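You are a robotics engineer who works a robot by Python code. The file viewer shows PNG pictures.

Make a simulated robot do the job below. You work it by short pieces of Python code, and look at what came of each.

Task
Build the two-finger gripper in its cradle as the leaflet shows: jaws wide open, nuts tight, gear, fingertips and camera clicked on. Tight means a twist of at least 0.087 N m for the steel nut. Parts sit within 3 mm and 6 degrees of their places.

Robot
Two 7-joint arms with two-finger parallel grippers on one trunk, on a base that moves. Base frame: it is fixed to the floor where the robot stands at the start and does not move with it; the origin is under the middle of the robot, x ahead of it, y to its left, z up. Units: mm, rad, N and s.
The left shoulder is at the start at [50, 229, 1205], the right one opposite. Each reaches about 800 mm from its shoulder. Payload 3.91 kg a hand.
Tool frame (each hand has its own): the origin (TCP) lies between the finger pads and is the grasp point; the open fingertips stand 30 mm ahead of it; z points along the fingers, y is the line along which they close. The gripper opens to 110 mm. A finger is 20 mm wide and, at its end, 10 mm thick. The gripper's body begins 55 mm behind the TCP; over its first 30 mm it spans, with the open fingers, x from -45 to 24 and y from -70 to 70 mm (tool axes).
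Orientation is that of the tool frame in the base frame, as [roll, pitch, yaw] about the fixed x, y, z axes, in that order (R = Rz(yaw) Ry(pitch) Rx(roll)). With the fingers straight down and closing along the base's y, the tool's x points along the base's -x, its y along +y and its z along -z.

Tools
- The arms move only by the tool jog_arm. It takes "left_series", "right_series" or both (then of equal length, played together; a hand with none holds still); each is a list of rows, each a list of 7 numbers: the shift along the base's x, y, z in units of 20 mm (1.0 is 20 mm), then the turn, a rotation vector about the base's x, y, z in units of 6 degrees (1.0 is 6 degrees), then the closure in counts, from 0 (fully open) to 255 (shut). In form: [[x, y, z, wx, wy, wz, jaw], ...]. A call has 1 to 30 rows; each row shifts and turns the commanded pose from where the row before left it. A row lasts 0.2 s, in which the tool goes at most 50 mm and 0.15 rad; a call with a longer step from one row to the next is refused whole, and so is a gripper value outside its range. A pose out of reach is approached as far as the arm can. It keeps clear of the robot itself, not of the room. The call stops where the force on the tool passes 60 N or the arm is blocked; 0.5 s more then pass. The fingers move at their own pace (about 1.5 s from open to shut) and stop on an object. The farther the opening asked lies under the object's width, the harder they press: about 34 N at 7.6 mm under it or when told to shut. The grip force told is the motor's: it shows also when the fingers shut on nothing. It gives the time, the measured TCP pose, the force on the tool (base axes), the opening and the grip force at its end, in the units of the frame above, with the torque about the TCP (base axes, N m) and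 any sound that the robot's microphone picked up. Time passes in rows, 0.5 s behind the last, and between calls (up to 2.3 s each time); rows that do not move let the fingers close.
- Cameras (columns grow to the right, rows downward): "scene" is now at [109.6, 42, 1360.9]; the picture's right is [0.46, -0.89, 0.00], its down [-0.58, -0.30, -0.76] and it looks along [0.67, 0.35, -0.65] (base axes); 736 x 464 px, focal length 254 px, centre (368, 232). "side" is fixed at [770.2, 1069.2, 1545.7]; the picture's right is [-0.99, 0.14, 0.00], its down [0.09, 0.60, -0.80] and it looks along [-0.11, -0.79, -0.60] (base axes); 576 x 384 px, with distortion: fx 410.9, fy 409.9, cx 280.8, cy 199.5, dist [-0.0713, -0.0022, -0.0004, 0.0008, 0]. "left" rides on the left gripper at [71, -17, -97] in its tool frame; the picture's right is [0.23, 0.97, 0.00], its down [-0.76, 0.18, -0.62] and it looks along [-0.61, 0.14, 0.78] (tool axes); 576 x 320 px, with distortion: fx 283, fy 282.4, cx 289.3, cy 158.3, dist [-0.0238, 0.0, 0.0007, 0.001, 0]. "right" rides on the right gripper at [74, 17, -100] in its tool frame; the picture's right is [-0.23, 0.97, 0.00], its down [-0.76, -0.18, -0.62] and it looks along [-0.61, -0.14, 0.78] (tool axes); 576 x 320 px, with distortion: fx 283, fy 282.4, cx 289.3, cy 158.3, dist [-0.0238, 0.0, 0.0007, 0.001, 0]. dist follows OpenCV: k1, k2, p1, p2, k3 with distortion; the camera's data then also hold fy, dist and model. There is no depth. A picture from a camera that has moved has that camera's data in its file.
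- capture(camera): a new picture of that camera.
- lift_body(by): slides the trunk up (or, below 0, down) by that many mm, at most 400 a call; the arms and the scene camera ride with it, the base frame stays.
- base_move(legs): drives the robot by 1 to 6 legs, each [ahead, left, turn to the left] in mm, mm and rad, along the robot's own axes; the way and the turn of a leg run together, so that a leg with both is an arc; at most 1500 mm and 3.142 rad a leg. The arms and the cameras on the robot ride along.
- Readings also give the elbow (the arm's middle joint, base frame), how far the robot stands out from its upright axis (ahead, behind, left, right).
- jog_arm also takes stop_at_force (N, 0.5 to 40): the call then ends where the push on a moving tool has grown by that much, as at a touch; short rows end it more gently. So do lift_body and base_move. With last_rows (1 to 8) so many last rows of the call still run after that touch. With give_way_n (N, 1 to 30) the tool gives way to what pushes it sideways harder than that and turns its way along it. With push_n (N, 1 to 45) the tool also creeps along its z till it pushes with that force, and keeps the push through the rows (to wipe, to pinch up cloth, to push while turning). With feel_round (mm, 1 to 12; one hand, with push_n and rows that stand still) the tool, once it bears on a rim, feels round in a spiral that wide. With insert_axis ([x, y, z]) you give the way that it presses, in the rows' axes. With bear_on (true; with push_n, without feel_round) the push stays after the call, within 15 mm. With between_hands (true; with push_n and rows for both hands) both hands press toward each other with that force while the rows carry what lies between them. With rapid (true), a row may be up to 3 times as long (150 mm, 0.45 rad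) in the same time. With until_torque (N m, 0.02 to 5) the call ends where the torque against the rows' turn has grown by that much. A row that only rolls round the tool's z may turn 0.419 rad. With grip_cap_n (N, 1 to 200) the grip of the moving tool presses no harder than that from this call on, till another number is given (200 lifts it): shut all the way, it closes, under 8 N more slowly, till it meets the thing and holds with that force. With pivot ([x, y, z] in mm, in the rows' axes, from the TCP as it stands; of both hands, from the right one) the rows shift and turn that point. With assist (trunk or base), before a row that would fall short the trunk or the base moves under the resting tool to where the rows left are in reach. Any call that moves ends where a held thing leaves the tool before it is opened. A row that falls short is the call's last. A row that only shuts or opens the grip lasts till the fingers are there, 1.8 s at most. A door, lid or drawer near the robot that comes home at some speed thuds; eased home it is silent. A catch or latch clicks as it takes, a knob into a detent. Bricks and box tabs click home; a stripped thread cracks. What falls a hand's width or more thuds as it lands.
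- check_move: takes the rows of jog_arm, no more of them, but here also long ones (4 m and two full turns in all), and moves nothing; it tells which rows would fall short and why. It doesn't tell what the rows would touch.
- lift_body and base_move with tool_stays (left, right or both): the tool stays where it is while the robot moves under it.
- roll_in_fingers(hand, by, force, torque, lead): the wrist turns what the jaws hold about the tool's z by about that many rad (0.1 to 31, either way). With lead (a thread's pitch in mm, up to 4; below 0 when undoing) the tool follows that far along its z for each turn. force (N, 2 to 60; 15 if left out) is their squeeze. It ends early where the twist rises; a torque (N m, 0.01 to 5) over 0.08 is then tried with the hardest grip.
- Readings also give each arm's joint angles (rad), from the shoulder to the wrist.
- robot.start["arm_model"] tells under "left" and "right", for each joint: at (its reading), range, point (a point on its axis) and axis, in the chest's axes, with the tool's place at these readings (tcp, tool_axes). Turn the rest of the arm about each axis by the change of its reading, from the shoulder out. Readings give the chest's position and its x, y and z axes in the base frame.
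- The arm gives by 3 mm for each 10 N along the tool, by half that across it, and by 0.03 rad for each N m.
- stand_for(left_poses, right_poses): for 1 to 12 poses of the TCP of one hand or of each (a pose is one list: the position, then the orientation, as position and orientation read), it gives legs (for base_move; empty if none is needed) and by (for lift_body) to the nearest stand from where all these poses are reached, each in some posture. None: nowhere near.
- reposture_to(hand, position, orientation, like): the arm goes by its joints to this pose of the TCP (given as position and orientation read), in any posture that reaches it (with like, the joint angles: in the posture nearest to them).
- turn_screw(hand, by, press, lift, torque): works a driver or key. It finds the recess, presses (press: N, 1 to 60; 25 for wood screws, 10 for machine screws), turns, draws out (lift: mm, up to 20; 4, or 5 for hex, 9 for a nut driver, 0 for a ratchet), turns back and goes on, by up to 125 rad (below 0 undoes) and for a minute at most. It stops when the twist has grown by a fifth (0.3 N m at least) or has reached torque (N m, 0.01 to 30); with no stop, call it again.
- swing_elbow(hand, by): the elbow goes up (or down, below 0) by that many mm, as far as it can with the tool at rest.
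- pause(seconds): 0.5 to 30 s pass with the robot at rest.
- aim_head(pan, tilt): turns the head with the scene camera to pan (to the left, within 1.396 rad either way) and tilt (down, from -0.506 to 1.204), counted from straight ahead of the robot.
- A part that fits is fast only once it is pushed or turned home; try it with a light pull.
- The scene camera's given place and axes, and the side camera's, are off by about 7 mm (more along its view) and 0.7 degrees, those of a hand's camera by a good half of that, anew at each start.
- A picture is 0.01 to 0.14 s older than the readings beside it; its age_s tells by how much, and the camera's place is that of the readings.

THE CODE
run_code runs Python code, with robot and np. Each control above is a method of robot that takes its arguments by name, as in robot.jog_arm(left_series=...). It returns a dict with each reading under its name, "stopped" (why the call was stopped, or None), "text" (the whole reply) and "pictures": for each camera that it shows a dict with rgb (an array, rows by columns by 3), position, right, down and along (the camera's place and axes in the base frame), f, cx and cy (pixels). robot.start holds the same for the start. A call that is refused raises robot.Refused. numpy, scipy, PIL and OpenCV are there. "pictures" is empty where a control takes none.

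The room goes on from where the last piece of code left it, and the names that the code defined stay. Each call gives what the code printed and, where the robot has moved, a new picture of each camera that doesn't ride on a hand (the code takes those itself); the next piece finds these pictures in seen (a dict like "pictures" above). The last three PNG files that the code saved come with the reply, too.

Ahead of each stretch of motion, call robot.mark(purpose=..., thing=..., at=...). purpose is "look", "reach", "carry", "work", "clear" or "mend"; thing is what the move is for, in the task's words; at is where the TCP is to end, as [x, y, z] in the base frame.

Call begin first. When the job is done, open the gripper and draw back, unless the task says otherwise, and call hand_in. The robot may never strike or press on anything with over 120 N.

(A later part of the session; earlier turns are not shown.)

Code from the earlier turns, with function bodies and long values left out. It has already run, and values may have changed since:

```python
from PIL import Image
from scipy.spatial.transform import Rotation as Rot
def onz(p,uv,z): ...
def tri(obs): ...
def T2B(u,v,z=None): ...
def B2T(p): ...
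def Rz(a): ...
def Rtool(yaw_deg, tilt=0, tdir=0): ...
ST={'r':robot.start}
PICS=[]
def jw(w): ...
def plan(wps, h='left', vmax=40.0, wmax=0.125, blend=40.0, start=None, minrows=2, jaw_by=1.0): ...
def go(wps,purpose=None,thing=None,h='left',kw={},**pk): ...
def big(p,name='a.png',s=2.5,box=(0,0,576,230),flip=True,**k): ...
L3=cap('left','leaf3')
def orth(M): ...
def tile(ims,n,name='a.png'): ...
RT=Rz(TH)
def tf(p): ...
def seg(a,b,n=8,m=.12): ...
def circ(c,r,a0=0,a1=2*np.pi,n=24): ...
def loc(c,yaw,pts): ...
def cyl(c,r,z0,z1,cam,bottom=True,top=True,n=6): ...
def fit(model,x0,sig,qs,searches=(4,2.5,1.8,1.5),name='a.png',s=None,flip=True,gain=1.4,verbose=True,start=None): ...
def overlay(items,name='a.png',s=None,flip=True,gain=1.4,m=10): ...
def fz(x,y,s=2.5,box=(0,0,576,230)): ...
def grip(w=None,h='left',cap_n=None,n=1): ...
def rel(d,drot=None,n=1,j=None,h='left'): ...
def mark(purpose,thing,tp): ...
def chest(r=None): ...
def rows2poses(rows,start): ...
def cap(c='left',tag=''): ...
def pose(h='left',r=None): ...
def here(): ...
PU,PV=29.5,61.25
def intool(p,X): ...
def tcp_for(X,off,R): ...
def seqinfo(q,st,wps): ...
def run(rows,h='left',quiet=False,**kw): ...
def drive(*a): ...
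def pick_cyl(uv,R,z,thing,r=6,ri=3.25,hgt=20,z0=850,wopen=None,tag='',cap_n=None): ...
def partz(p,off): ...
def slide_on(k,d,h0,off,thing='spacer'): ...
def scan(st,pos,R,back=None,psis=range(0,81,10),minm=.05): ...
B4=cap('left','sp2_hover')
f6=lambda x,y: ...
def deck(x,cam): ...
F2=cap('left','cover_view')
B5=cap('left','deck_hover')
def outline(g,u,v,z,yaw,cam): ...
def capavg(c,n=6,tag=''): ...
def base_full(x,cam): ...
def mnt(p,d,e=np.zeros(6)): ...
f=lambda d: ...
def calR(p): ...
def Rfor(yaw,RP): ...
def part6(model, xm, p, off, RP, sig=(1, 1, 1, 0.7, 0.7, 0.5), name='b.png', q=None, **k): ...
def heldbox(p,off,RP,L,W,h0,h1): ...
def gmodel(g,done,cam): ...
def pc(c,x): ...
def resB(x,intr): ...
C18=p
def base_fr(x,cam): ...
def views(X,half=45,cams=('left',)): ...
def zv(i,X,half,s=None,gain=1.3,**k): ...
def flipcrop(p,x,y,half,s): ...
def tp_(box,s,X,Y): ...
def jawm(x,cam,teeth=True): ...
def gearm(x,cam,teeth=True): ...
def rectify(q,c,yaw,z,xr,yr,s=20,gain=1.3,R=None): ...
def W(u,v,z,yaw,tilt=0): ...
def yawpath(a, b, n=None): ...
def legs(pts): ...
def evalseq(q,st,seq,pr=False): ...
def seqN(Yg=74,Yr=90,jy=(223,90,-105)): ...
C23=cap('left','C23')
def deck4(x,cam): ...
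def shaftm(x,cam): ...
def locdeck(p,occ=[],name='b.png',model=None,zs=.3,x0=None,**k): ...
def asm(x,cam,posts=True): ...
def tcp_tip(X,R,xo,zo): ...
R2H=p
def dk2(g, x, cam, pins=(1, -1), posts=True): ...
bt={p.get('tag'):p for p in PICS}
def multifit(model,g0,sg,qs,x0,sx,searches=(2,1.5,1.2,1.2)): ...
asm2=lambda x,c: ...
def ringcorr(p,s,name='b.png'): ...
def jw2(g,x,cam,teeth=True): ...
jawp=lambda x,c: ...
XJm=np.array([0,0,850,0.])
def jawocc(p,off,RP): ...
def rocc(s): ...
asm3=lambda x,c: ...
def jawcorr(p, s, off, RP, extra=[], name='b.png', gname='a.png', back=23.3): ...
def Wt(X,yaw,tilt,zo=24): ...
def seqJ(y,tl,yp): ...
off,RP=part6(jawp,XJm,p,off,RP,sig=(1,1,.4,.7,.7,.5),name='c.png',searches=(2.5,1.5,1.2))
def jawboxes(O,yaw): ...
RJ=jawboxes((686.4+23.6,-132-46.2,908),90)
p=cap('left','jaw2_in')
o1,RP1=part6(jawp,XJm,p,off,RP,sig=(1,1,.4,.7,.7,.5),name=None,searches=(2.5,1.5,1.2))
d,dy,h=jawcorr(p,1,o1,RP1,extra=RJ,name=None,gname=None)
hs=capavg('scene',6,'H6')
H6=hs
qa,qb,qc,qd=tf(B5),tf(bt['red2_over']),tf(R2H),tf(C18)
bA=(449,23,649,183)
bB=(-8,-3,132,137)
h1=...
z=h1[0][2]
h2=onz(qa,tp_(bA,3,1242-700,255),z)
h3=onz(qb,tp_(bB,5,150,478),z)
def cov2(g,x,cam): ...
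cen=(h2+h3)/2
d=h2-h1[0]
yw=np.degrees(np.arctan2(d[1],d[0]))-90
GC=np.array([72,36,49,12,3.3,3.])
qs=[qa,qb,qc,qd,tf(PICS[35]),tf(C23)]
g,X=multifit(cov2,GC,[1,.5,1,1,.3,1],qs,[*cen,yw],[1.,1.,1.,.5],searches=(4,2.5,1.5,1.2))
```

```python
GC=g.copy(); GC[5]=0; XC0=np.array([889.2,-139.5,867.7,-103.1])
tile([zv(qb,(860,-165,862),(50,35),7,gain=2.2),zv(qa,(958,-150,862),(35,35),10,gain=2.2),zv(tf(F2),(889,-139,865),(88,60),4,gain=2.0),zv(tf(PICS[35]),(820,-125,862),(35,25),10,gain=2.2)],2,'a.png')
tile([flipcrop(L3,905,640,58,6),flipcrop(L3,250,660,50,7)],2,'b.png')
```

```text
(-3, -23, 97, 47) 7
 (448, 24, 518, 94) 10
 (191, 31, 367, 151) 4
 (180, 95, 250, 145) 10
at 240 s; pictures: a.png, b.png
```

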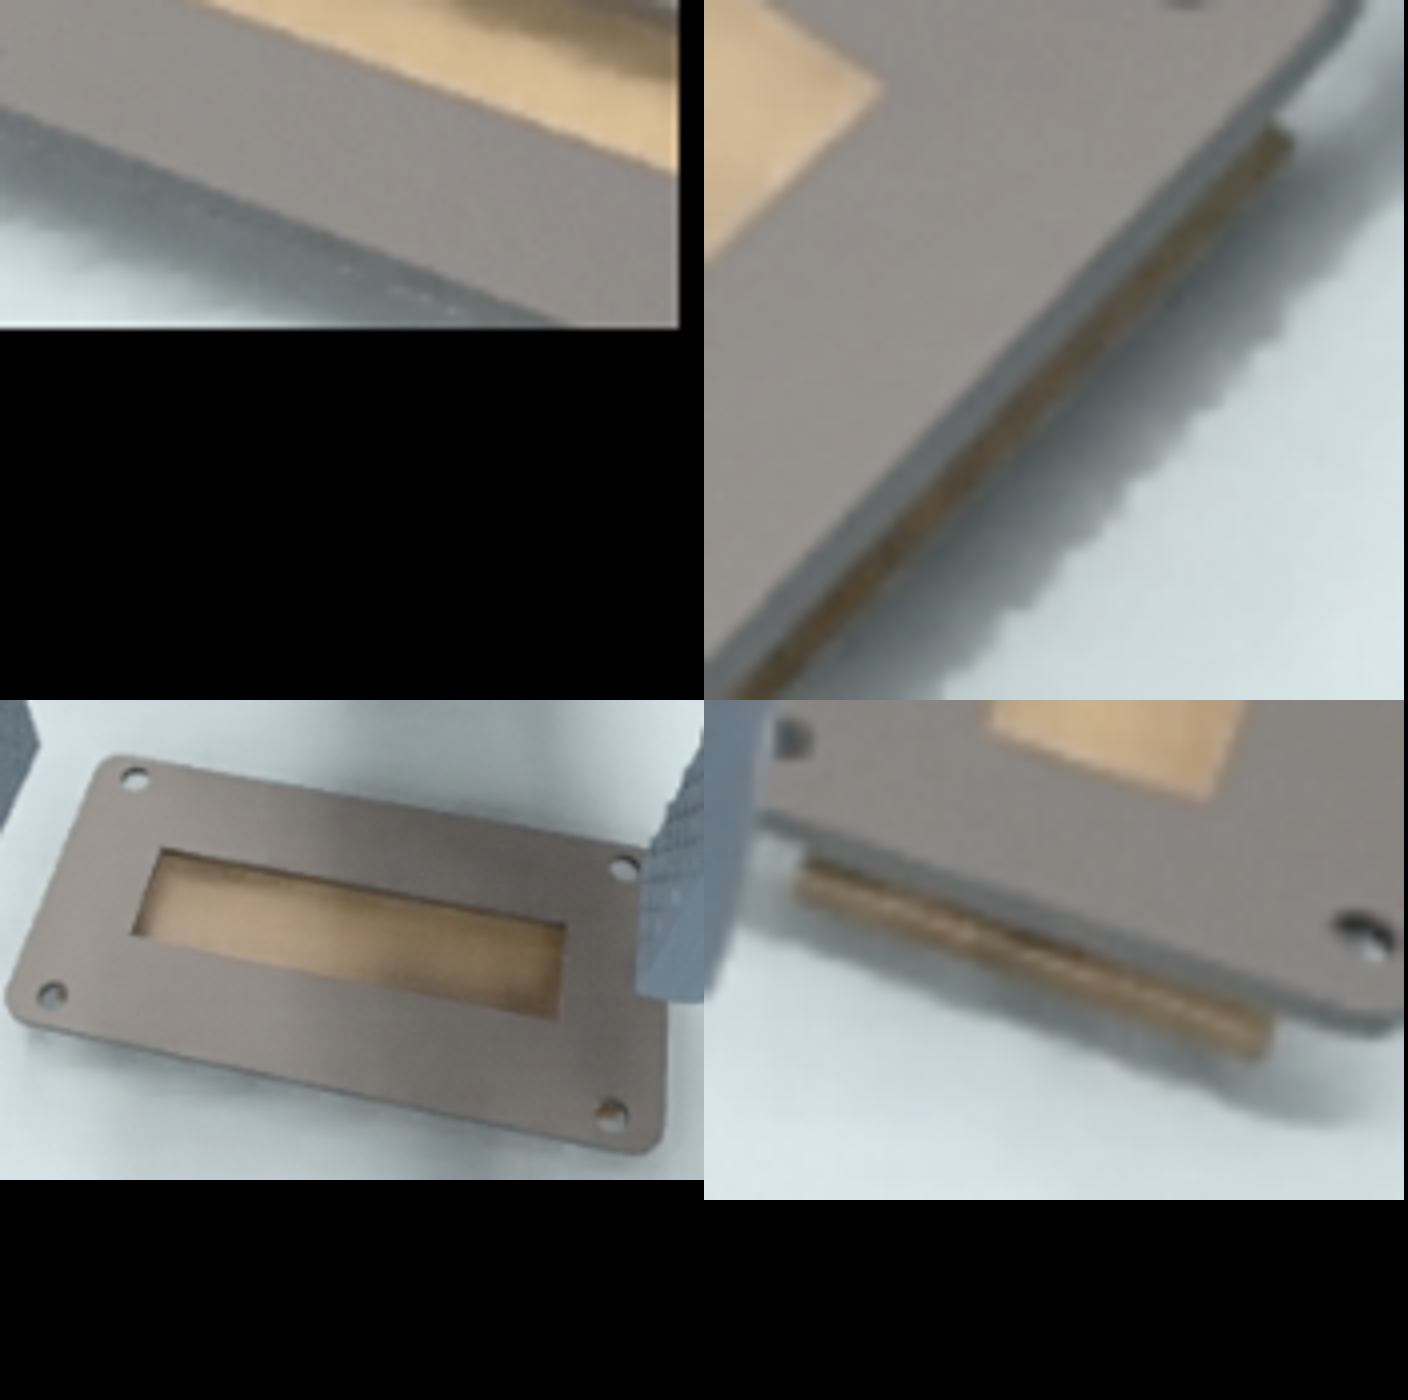

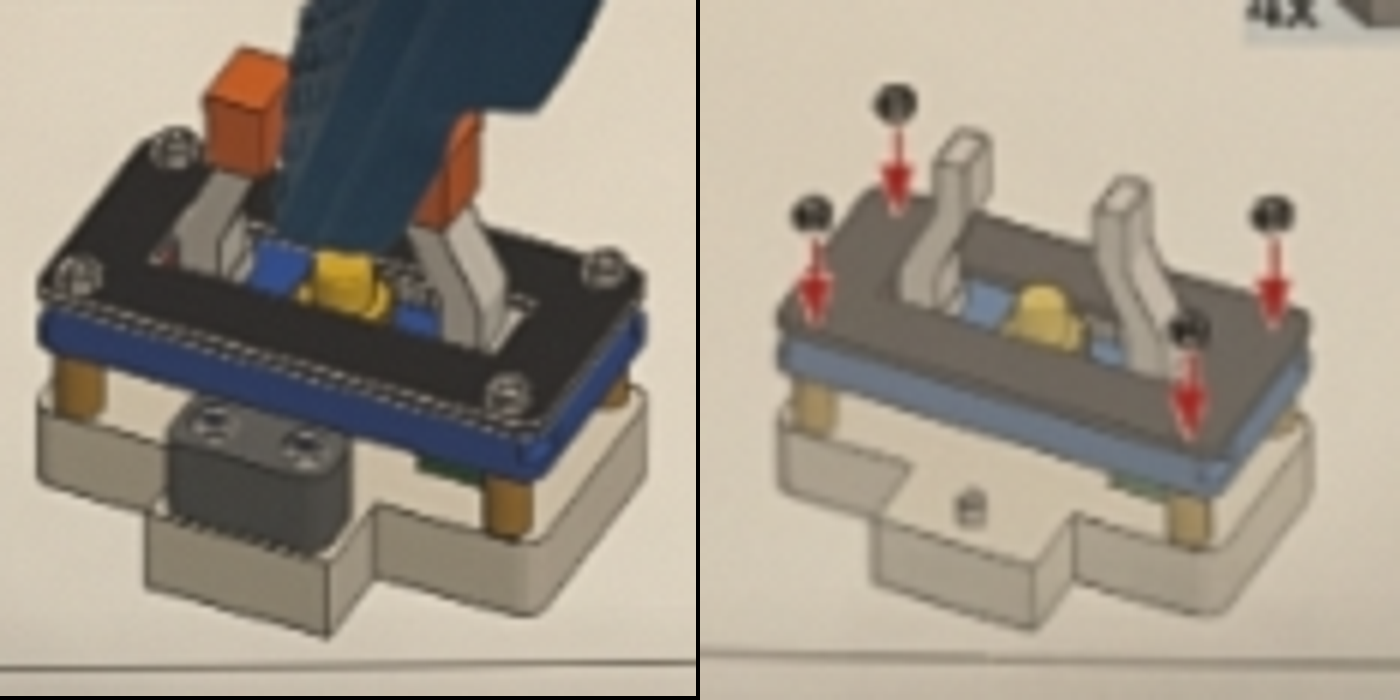

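```python
t=here(); Rc=Rtool(XC0[3]+90); Rn=pose()[1]
wps=[(T2B(t[0]+8,t[1],1030),Rn,jw(26)),(T2B(800,-130,1000),Rtool(-7,-6,-7),jw(80)),(T2B(880,-137,945),Rc,jw(90)),(T2B(889.2,-139.5,915),Rc,jw(90))]
print(seqinfo(np.array(ST['r']['left_joint angles']),chest(),wps)[1])
mark('clear','jaw',t); grip(20)
p=cap('left','jaw2_rel'); o1,RP1=part6(jawp,XJm,p,o1,RP1,sig=(1,1,1,.7,.7,.5),name=None,searches=(2.5,1.5,1.2)); d,dy,h=jawcorr(p,1,o1,RP1,extra=RJ,name=None,gname=None); J2R=p
go(wps,'reach','cover',vmax=36,blend=18)
p=cap('left','cover_hover'); big(p,'a.png',2.5,(0,0,576,320)); covp=lambda x,c:cov2(GC,x,c)
xc=fit(covp,XC0,[1.5,1.5,.5,.5],[tf(p)],searches=(2.5,1.5,1.2),name='b.png')
```

```text
m(0.42, 4) e0 psi71 fore44 up107 oth36 dq0.12 [0.8, 1.5, -1.2]
t=240.7 stop=None T=[ 694.1 -106.7  988.4] F=[0.1, -0.4, -0.2] M=[0.03, 0.01, -0.01] w=19.9 g=0.0 q=[0.841, 1.635, -1.201, 2.079, -1.45, 1.134, -1.213] elbT=[ 847.3  155.2 1273.8] chest=[258.1, 263.0, 1265.7]
  >> left joints allow a turn about the tool's z of: [1.745, -4.189]
  >> stops so far: 1
   read-cmd [0.0, 0.0, 0.0]
held part moved [0.16, 0.01, -0.25] [0.06, -0.22, -0.07] -> at [664.36, -85.99, 907.45] tilt/yaw [0.24, -0.14, -90.1]
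deck [ 687.3 -132.1  900.9    0.2] gear rel [-0.5 -0.7] phase 5.4 e 45.7 | jaw rel [-22.9  46.1] h 0.89 corr mid -0.38 -1.19 yaw 0.25 tilt [-0.1  0.2]
t=243.1 stop=None T=[ 889.  -140.6  915.9] F=[0.4, -0.5, 0.3] M=[0.01, 0.02, 0.03] w=89.5 g=0.0 q=[0.735, 1.492, -1.197, 1.442, -1.569, 1.105, -1.878] elbT=[ 846.9  123.9 1239.5] chest=[258.1, 263.0, 1265.7]
  >> left joints allow a turn about the tool's z of: [1.047, -4.887]
  >> stops so far: 1
   read-cmd [-0.19, -1.08, 0.9]
   err [-0.16, -1.13, 0.9] [-0.26, 0.12, -0.06]
fit [888.95, -139.9, 867.13, -103.42] 
  sd [0.22, 0.09, 0.3, 0.12] med px 0.19
at 243 s; pictures: scene, side, a.png, b.png
```

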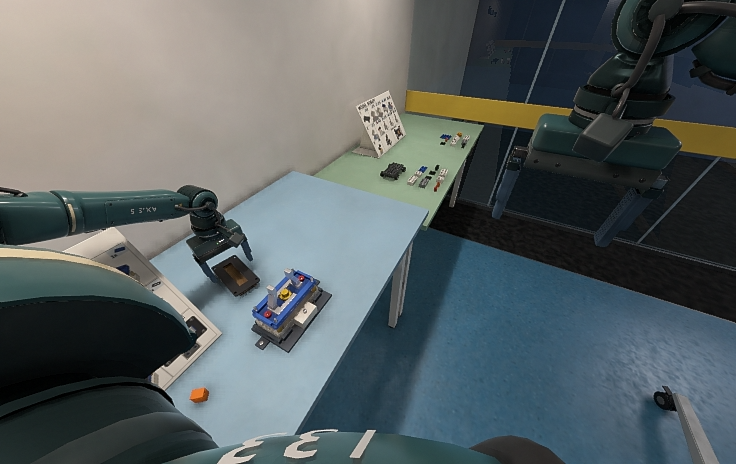

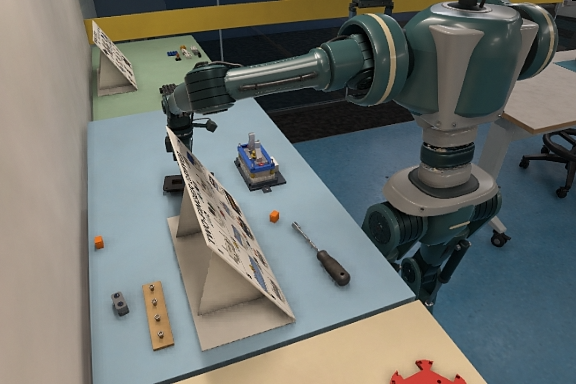

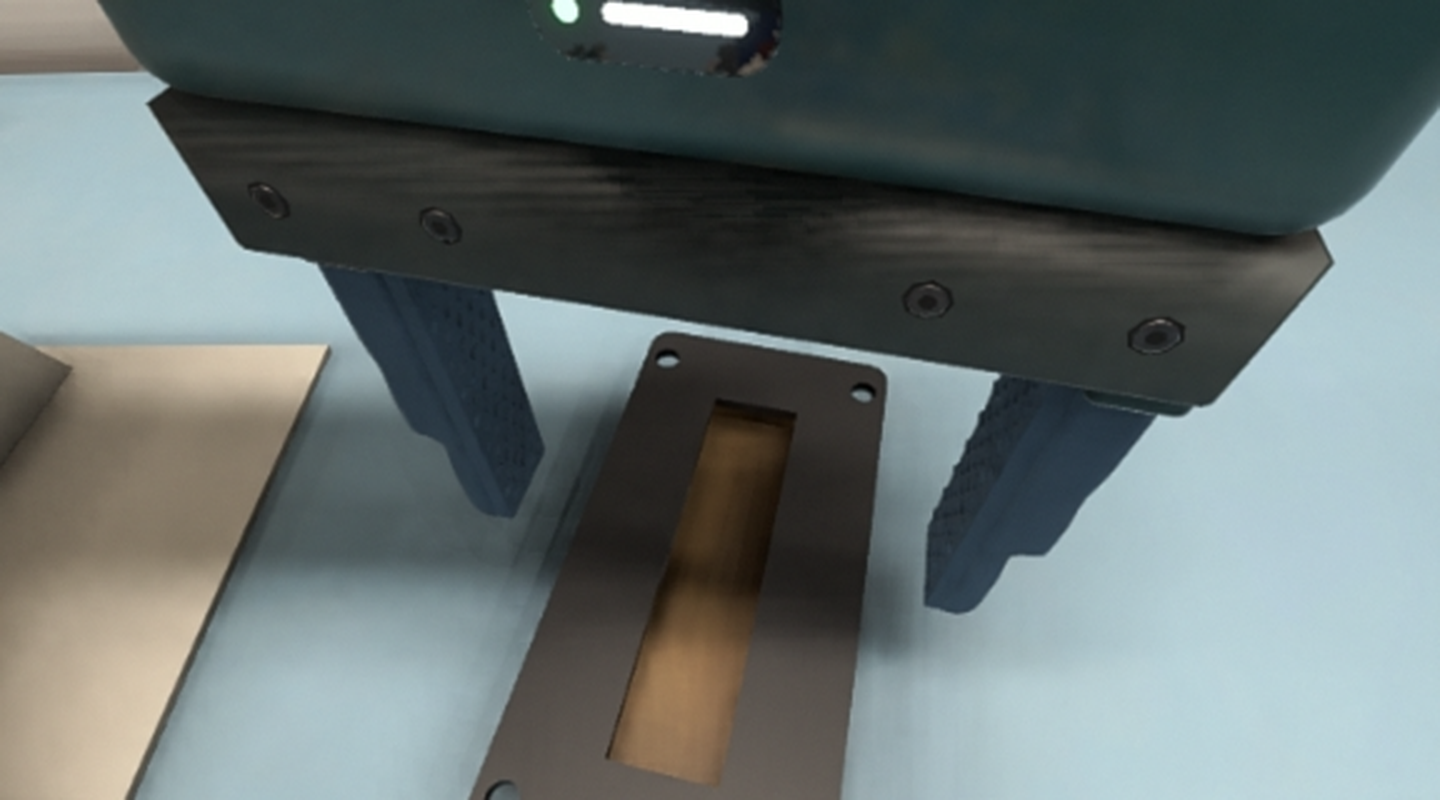

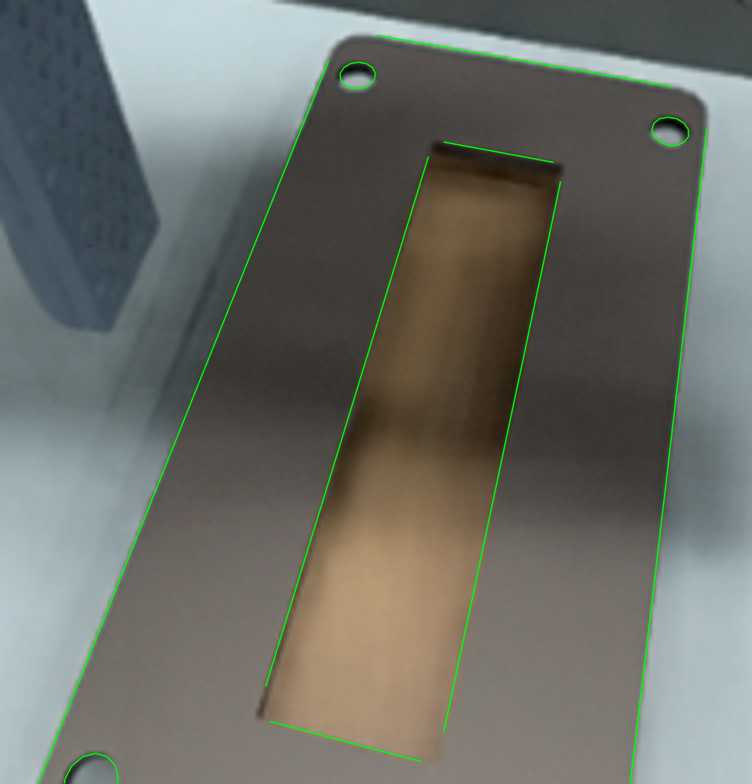

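```python
Rc=Rtool(xc[3]+90+.1); c=loc(xc[:2],xc[3],[0,-14,0]); print(c)
go([(T2B(c[0],c[1],902),Rc,jw(84)),(T2B(c[0],c[1],892.4),Rc,jw(80))],'reach','cover',vmax=12,blend=5,kw=dict(stop_at_force=6))
p=cap('left','cover_pre'); x=fit(covp,xc,[1.5,1.5,1,.5],[tf(p)],searches=(2.5,1.5,1.2),name=None); o=intool(p,x[:3]); print('cover top centre in tool',o)
```

```text
[ 875.3 -136.7    0. ]
t=244.9 stop=None T=[ 876.  -136.   892.1] F=[-0.8, -0.2, 0.0] M=[-0.02, 0.01, -0.02] w=79.5 g=0.1 q=[0.698, 1.475, -1.222, 1.466, -1.597, 1.042, -1.836] elbT=[ 848.3  120.7 1230.2] chest=[258.1, 263.0, 1265.7]
  >> left joints allow a turn about the tool's z of: [1.047, -4.712]
  >> stops so far: 1
   read-cmd [0.36, -0.35, -0.19]
   err [0.72, 0.64, -0.3] [-0.09, -0.11, -0.02]
fit [889.32, -139.45, 867.51, -103.24] 
  sd [0.15, 0.1, 0.36, 0.13] med px 0.2
cover top centre in tool [-13.8  -1.3  24.7]
at 245 s; pictures: scene, side
```

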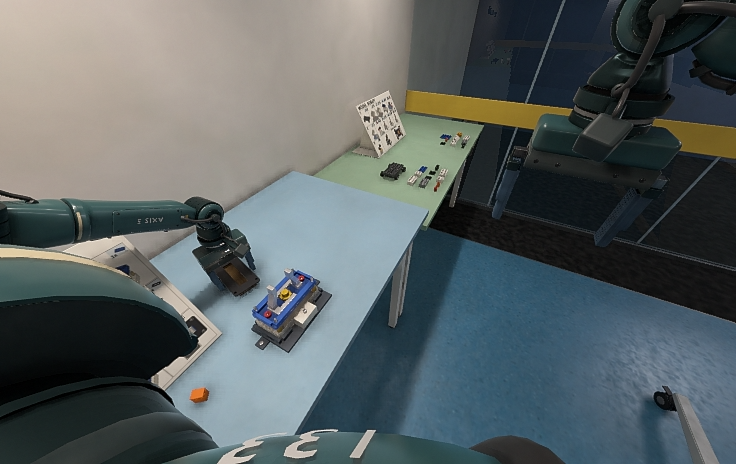

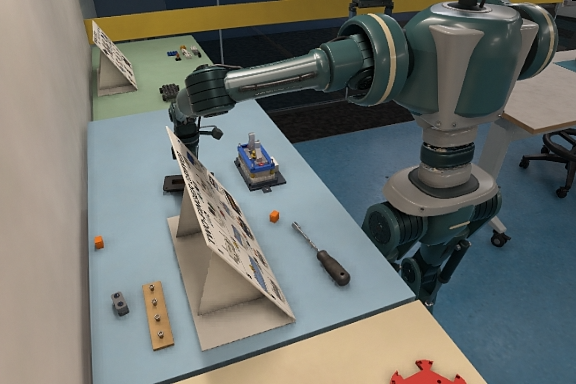

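```python
grip()
p=cap('left','cover_held'); x=fit(covp,x,[1.5,1.5,1,.5],[tf(p)],searches=(3,1.5,1.2),name=None)
off=intool(p,x[:3]); RP=p['tool'][1].T@RT@Rz(np.radians(x[3])); XCm=np.array([0,0,850,0.]); print(off)
Rp=Rfor(0,RP); print(np.degrees(Rot.from_matrix(Rp@Rtool(90).T).as_rotvec())); t=here()
tgt=tcp_for((686.8,-131.9,986),off,Rp)
wps=[(T2B(t[0],t[1],935),Rc),(T2B(815,-160,1000),Rtool(35)),(tgt+RT@[50,0,10],Rtool(78)),(tgt,Rp)]
print(seqinfo(np.array(ST['r']['left_joint angles']),chest(),wps+[(tgt-[0,0,66],Rp)])[1],B2T(tgt))
# height of the plate's underside where it first comes over the jaws
ps=rows2poses(plan(wps,vmax=30,blend=15),pose())
for a,R in ps:
    c=B2T(a+R@off); Rw=RT.T@R@RP; 
    J=np.array([[686.8+i,-131.9+j,973] for i in(-8,8) for j in(-32,32)]); l=(J-c)@Rw
    print(c.round(0),round(float(np.maximum(abs(l[:,0])-36,abs(l[:,1])-72).min())),end=' | ')
```

```text
t=246.0 stop=None T=[ 876.1 -135.9  892.1] F=[0.3, -1.0, 1.0] M=[0.01, 0.0, -0.02] w=71.0 g=34.3 q=[0.698, 1.475, -1.222, 1.466, -1.597, 1.042, -1.836] elbT=[ 850.1  120.9 1233.7] chest=[258.1, 263.0, 1265.7]
  >> left joints allow a turn about the tool's z of: [1.047, -4.712]
  >> stops so far: 1
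   read-cmd [0.39, -0.25, -0.19]
fit [889.6, -138.25, 867.58, -103.34] 
  sd [0.17, 0.11, 0.38, 0.13] med px 0.16
[-13.8  -0.1  24.7]
[ 0.1 -0.1  0.1]
m(0.44, 4) e0 psi85 fore46 up91 oth35 dq0.19 [0.8, 1.4, -1.1] [ 686.7 -145.7 1010.7]
[ 890. -138.  878.] 112 | [ 889. -138.  902.] 111 | [ 883. -140.  917.] 111 | [ 874. -142.  927.] 107 | [ 865. -144.  936.] 93 | [ 856. -146.  946.] 75 | [ 847. -148.  955.] 61 | [ 837. -150.  965.] 61 | [ 827. -151.  974.] 45 | [ 814. -149.  978.] 31 | [ 800. -145.  982.] 30 | [ 786. -142.  985.] 26 | [ 772. -139.  988.] 20 | [ 757. -136.  992.] 13 | [ 742. -133.  995.] 3 | [ 716. -132.  992.] -19 | [ 695. -132.  988.] -35 | [ 687. -132.  986.] -28 |
at 246 s; pictures: scene, side
```

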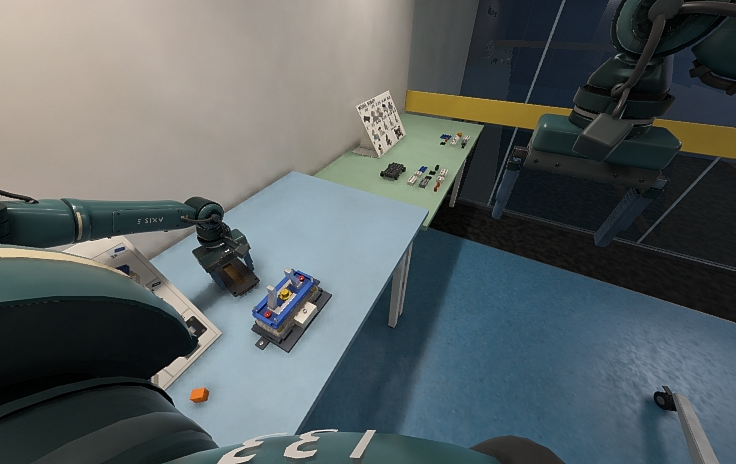

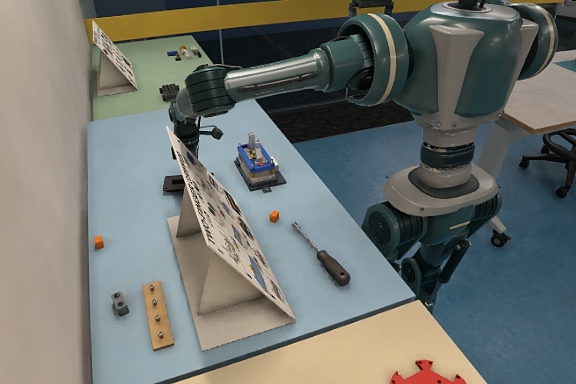

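```python
wps=[(T2B(t[0],t[1],935),Rc),(T2B(830,-160,995),Rtool(35)),(tgt+RT@[62,0,8],Rp)]
robot.mark(purpose='carry',thing='cover',at=[round(float(k),1) for k in tgt-[0,0,66]])
go(wps,vmax=30,blend=15)
p=cap('left','cover_side'); big(p,'a.png',2.5,(0,0,576,320))
o1,RP1=part6(covp,XCm,p,off,RP,sig=(1,1,.5,1.5,.5,.5),name='b.png',searches=(3,1.5,1.2))
```

```text
t=250.0 stop=None T=[ 748.1 -146.6 1018.1] F=[0.5, 0.6, -0.2] M=[0.02, 0.02, -0.03] w=71.0 g=34.4 q=[0.827, 1.539, -1.005, 1.969, -1.656, 1.412, 0.412] elbT=[ 851.5  135.2 1253.8] chest=[258.1, 263.0, 1265.7]
  >> left joints allow a turn about the tool's z of: [3.316, -2.443]
  >> stops so far: 1
   read-cmd [-0.02, -0.24, -0.61]
   err [-0.55, -0.94, -0.59] [-0.17, 0.36, -0.09]
held part moved [0.09, -0.24, 0.02] [0.31, 0.5, -0.17] -> at [747.44, -132.67, 993.29] tilt/yaw [0.25, 0.89, -0.25]
at 250 s; pictures: scene, side, a.png, b.png
```

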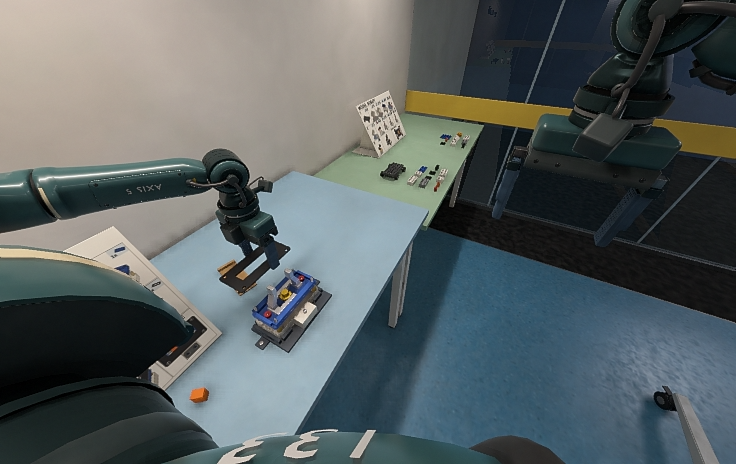

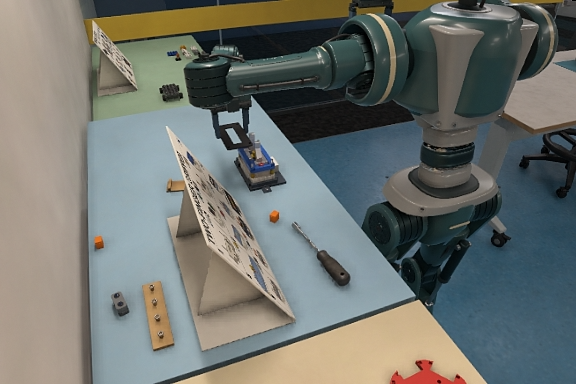

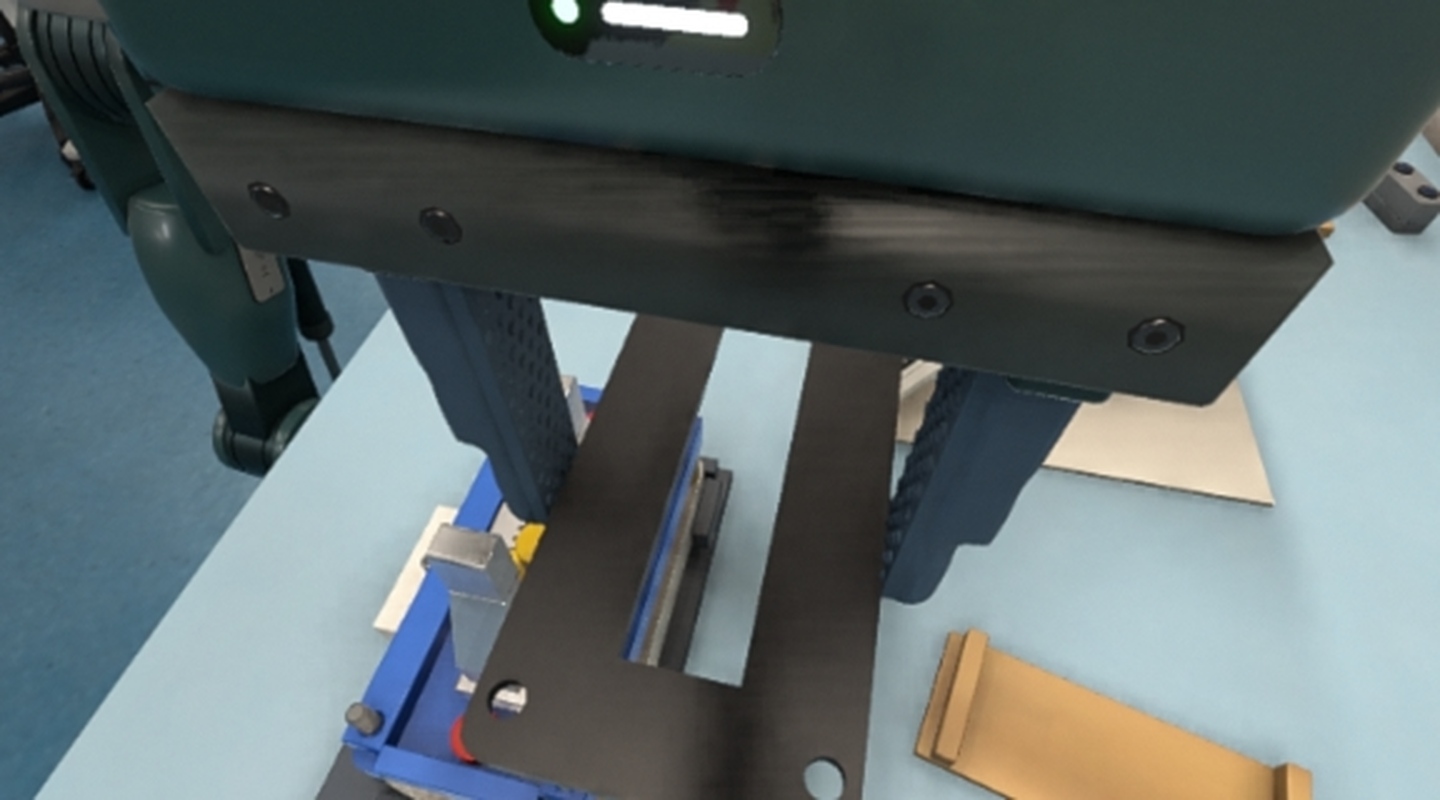

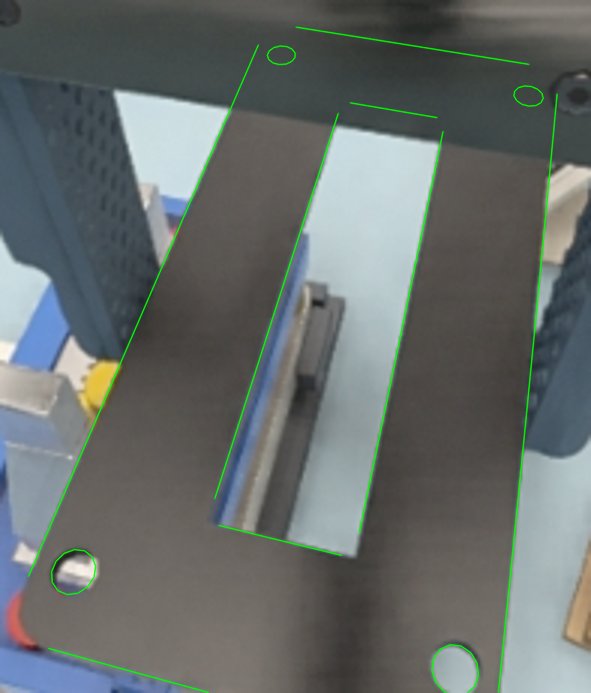

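```python
off=(off+o1)/2; RP=orth(RP+RP1*.5); Rp=Rfor(0.1,RP)
tgt=tcp_for((687.0,-132.0,981),off,Rp)
go([(tgt+RT@[6,0,9],Rp),(tgt,Rp)],vmax=20,blend=6)
p=cap('left','cover_over'); big(p,'a.png',2.5,(0,0,576,320))
o1,RP1=part6(covp,XCm,p,off,RP,sig=(1,1,.5,1.5,.5,.5),name=None,searches=(2,1.5,1.2))
def jtops(x,cam):
    u,v,z,yaw,eR,eL=x; out=[]
    for s,e,ub in((-1,eR,23.6),(1,eL,23.0)):
        O=loc((u,v),yaw,[-s*ub,s*e,0]); L_=lambda P:loc(O[:2],yaw-s*90,P); b0,b1,y0,y1=15.3,24.1,15.4,31.3
        for a,b in(([b0,y0],[b1,y0]),([b1,y0],[b1,y1]),([b1,y1],[b0,y1]),([b0,y1],[b0,y0])): out.append(seg(L_([*a,z+5.8+65]),L_([*b,z+5.8+65]),6))
    return out
q=tf(p); overlay([(q,jtops([687,-132,902,0.1,46.2,46.1],q['position'])+cyl((686.6,-132.6),7.85,915,926.2,q['position']))],'b.png')
```

```text
t=251.6 stop=None T=[ 687.9 -147.1 1005.4] F=[0.0, -0.4, -0.5] M=[-0.01, -0.01, 0.02] w=71.0 g=33.6 q=[0.873, 1.426, -1.075, 2.082, -1.752, 1.452, 0.634] elbT=[ 843.3  105.8 1235.2] chest=[258.4, 263.7, 1269.6]
  >> left joints allow a turn about the tool's z of: [3.491, -2.269]
  >> stops so far: 1
   read-cmd [0.34, -1.27, -1.04]
   err [1.11, -1.47, -0.31] [0.07, 0.05, 0.21]
held part moved [-0.01, -0.13, -0.01] [0.15, 0.04, -0.12] -> at [687.41, -132.91, 980.81] tilt/yaw [0.25, 0.05, 0.2]
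at 252 s; pictures: scene, side, a.png, b.png
```

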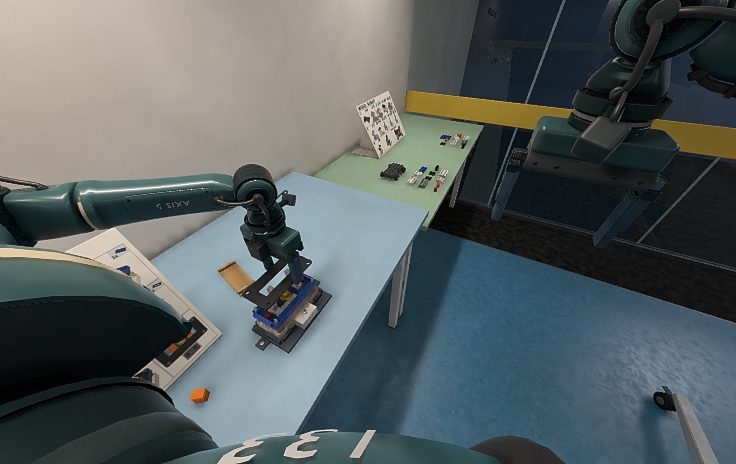

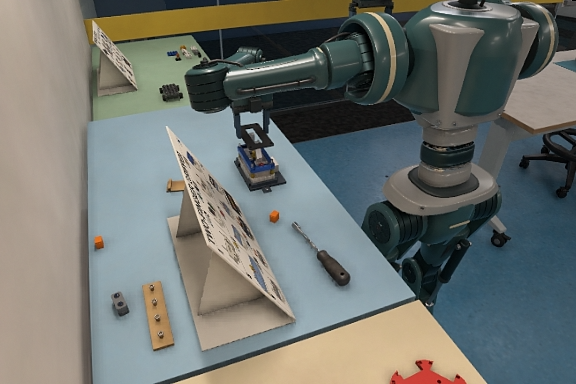

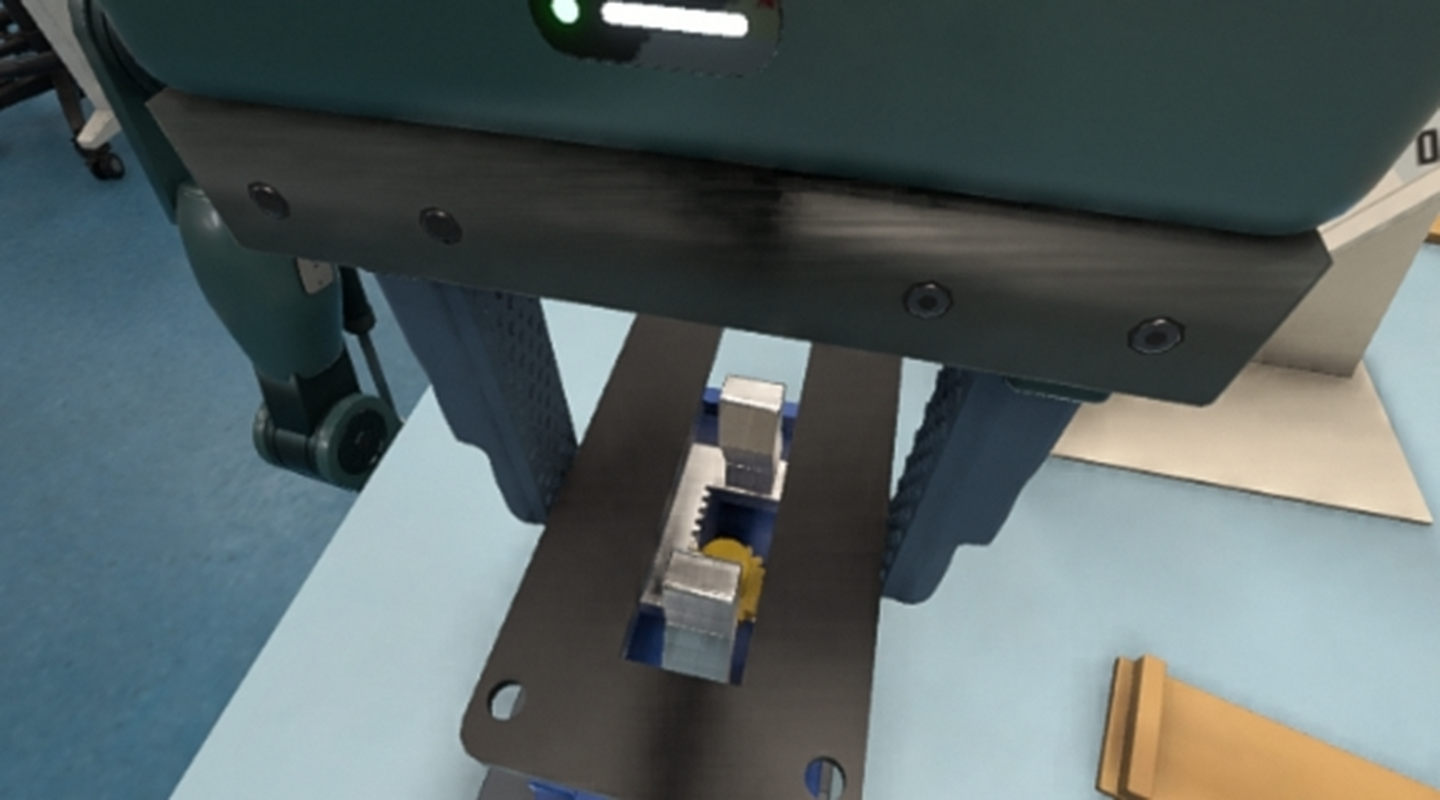

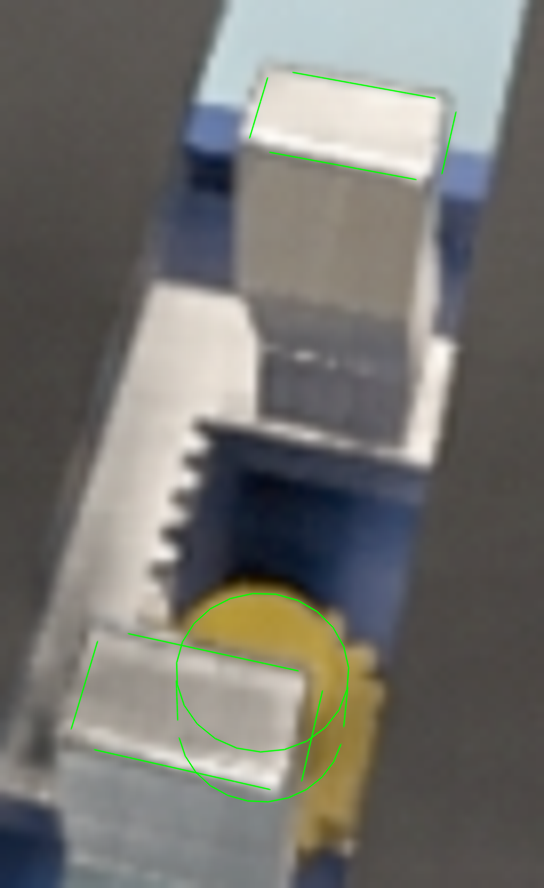

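```python
r=run(rel((-1.1,.9,-4))+rel((0,0,-43),n=5),stop_at_force=5)
p=cap('left','cover_over2'); CO2=p; big(p,'a.png',2.5,(0,0,576,320))
o1,RP1=part6(covp,XCm,p,off,RP,sig=(1,1,.5,1.5,.5,.5),name=None,searches=(2,1.5,1.2))
q=tf(p); ims=[]
for i in(-1,1):
    c=np.array([686.2+i*PU,-131.9-PV]); cs=[circ([*c,927],2.0,n=24),circ([*c,926],2.9,n=24)]
    ims.append(zv(q,(*c,930),14,25,gain=1.5,lines=cs)); ims.append(zv(q,(*c,930),14,25,gain=1.5))
tile(ims,2,'b.png')
H7=capavg('scene',8,'H7'); Image.fromarray(zv(tf(H7),(686,-131,915),(60,50),11)).save('c.png')
```

```text
t=254.0 stop=None T=[ 686.8 -145.5  958.4] F=[0.2, 0.2, -0.8] M=[0.0, 0.0, 0.0] w=71.0 g=34.0 q=[0.791, 1.386, -1.129, 2.039, -1.845, 1.344, 0.642] elbT=[ 845.7   99.9 1221.3] chest=[258.4, 263.7, 1269.6]
  >> left joints allow a turn about the tool's z of: [3.665, -2.269]
  >> stops so far: 1
   read-cmd [0.26, -0.57, -1.04]
held part moved [-0.02, -0.01, 0.03] [-0.04, 0.1, 0.07] -> at [686.7, -131.2, 933.66] tilt/yaw [0.06, 0.1, 0.41]
 (359, 23, 387, 51) 25
 (359, 23, 387, 51) 25
 (234, -10, 262, 18) 25
 (234, -10, 262, 18) 25
 (225, 245, 345, 345) 11
at 254 s; pictures: scene, side, a.png, b.png, c.png
```

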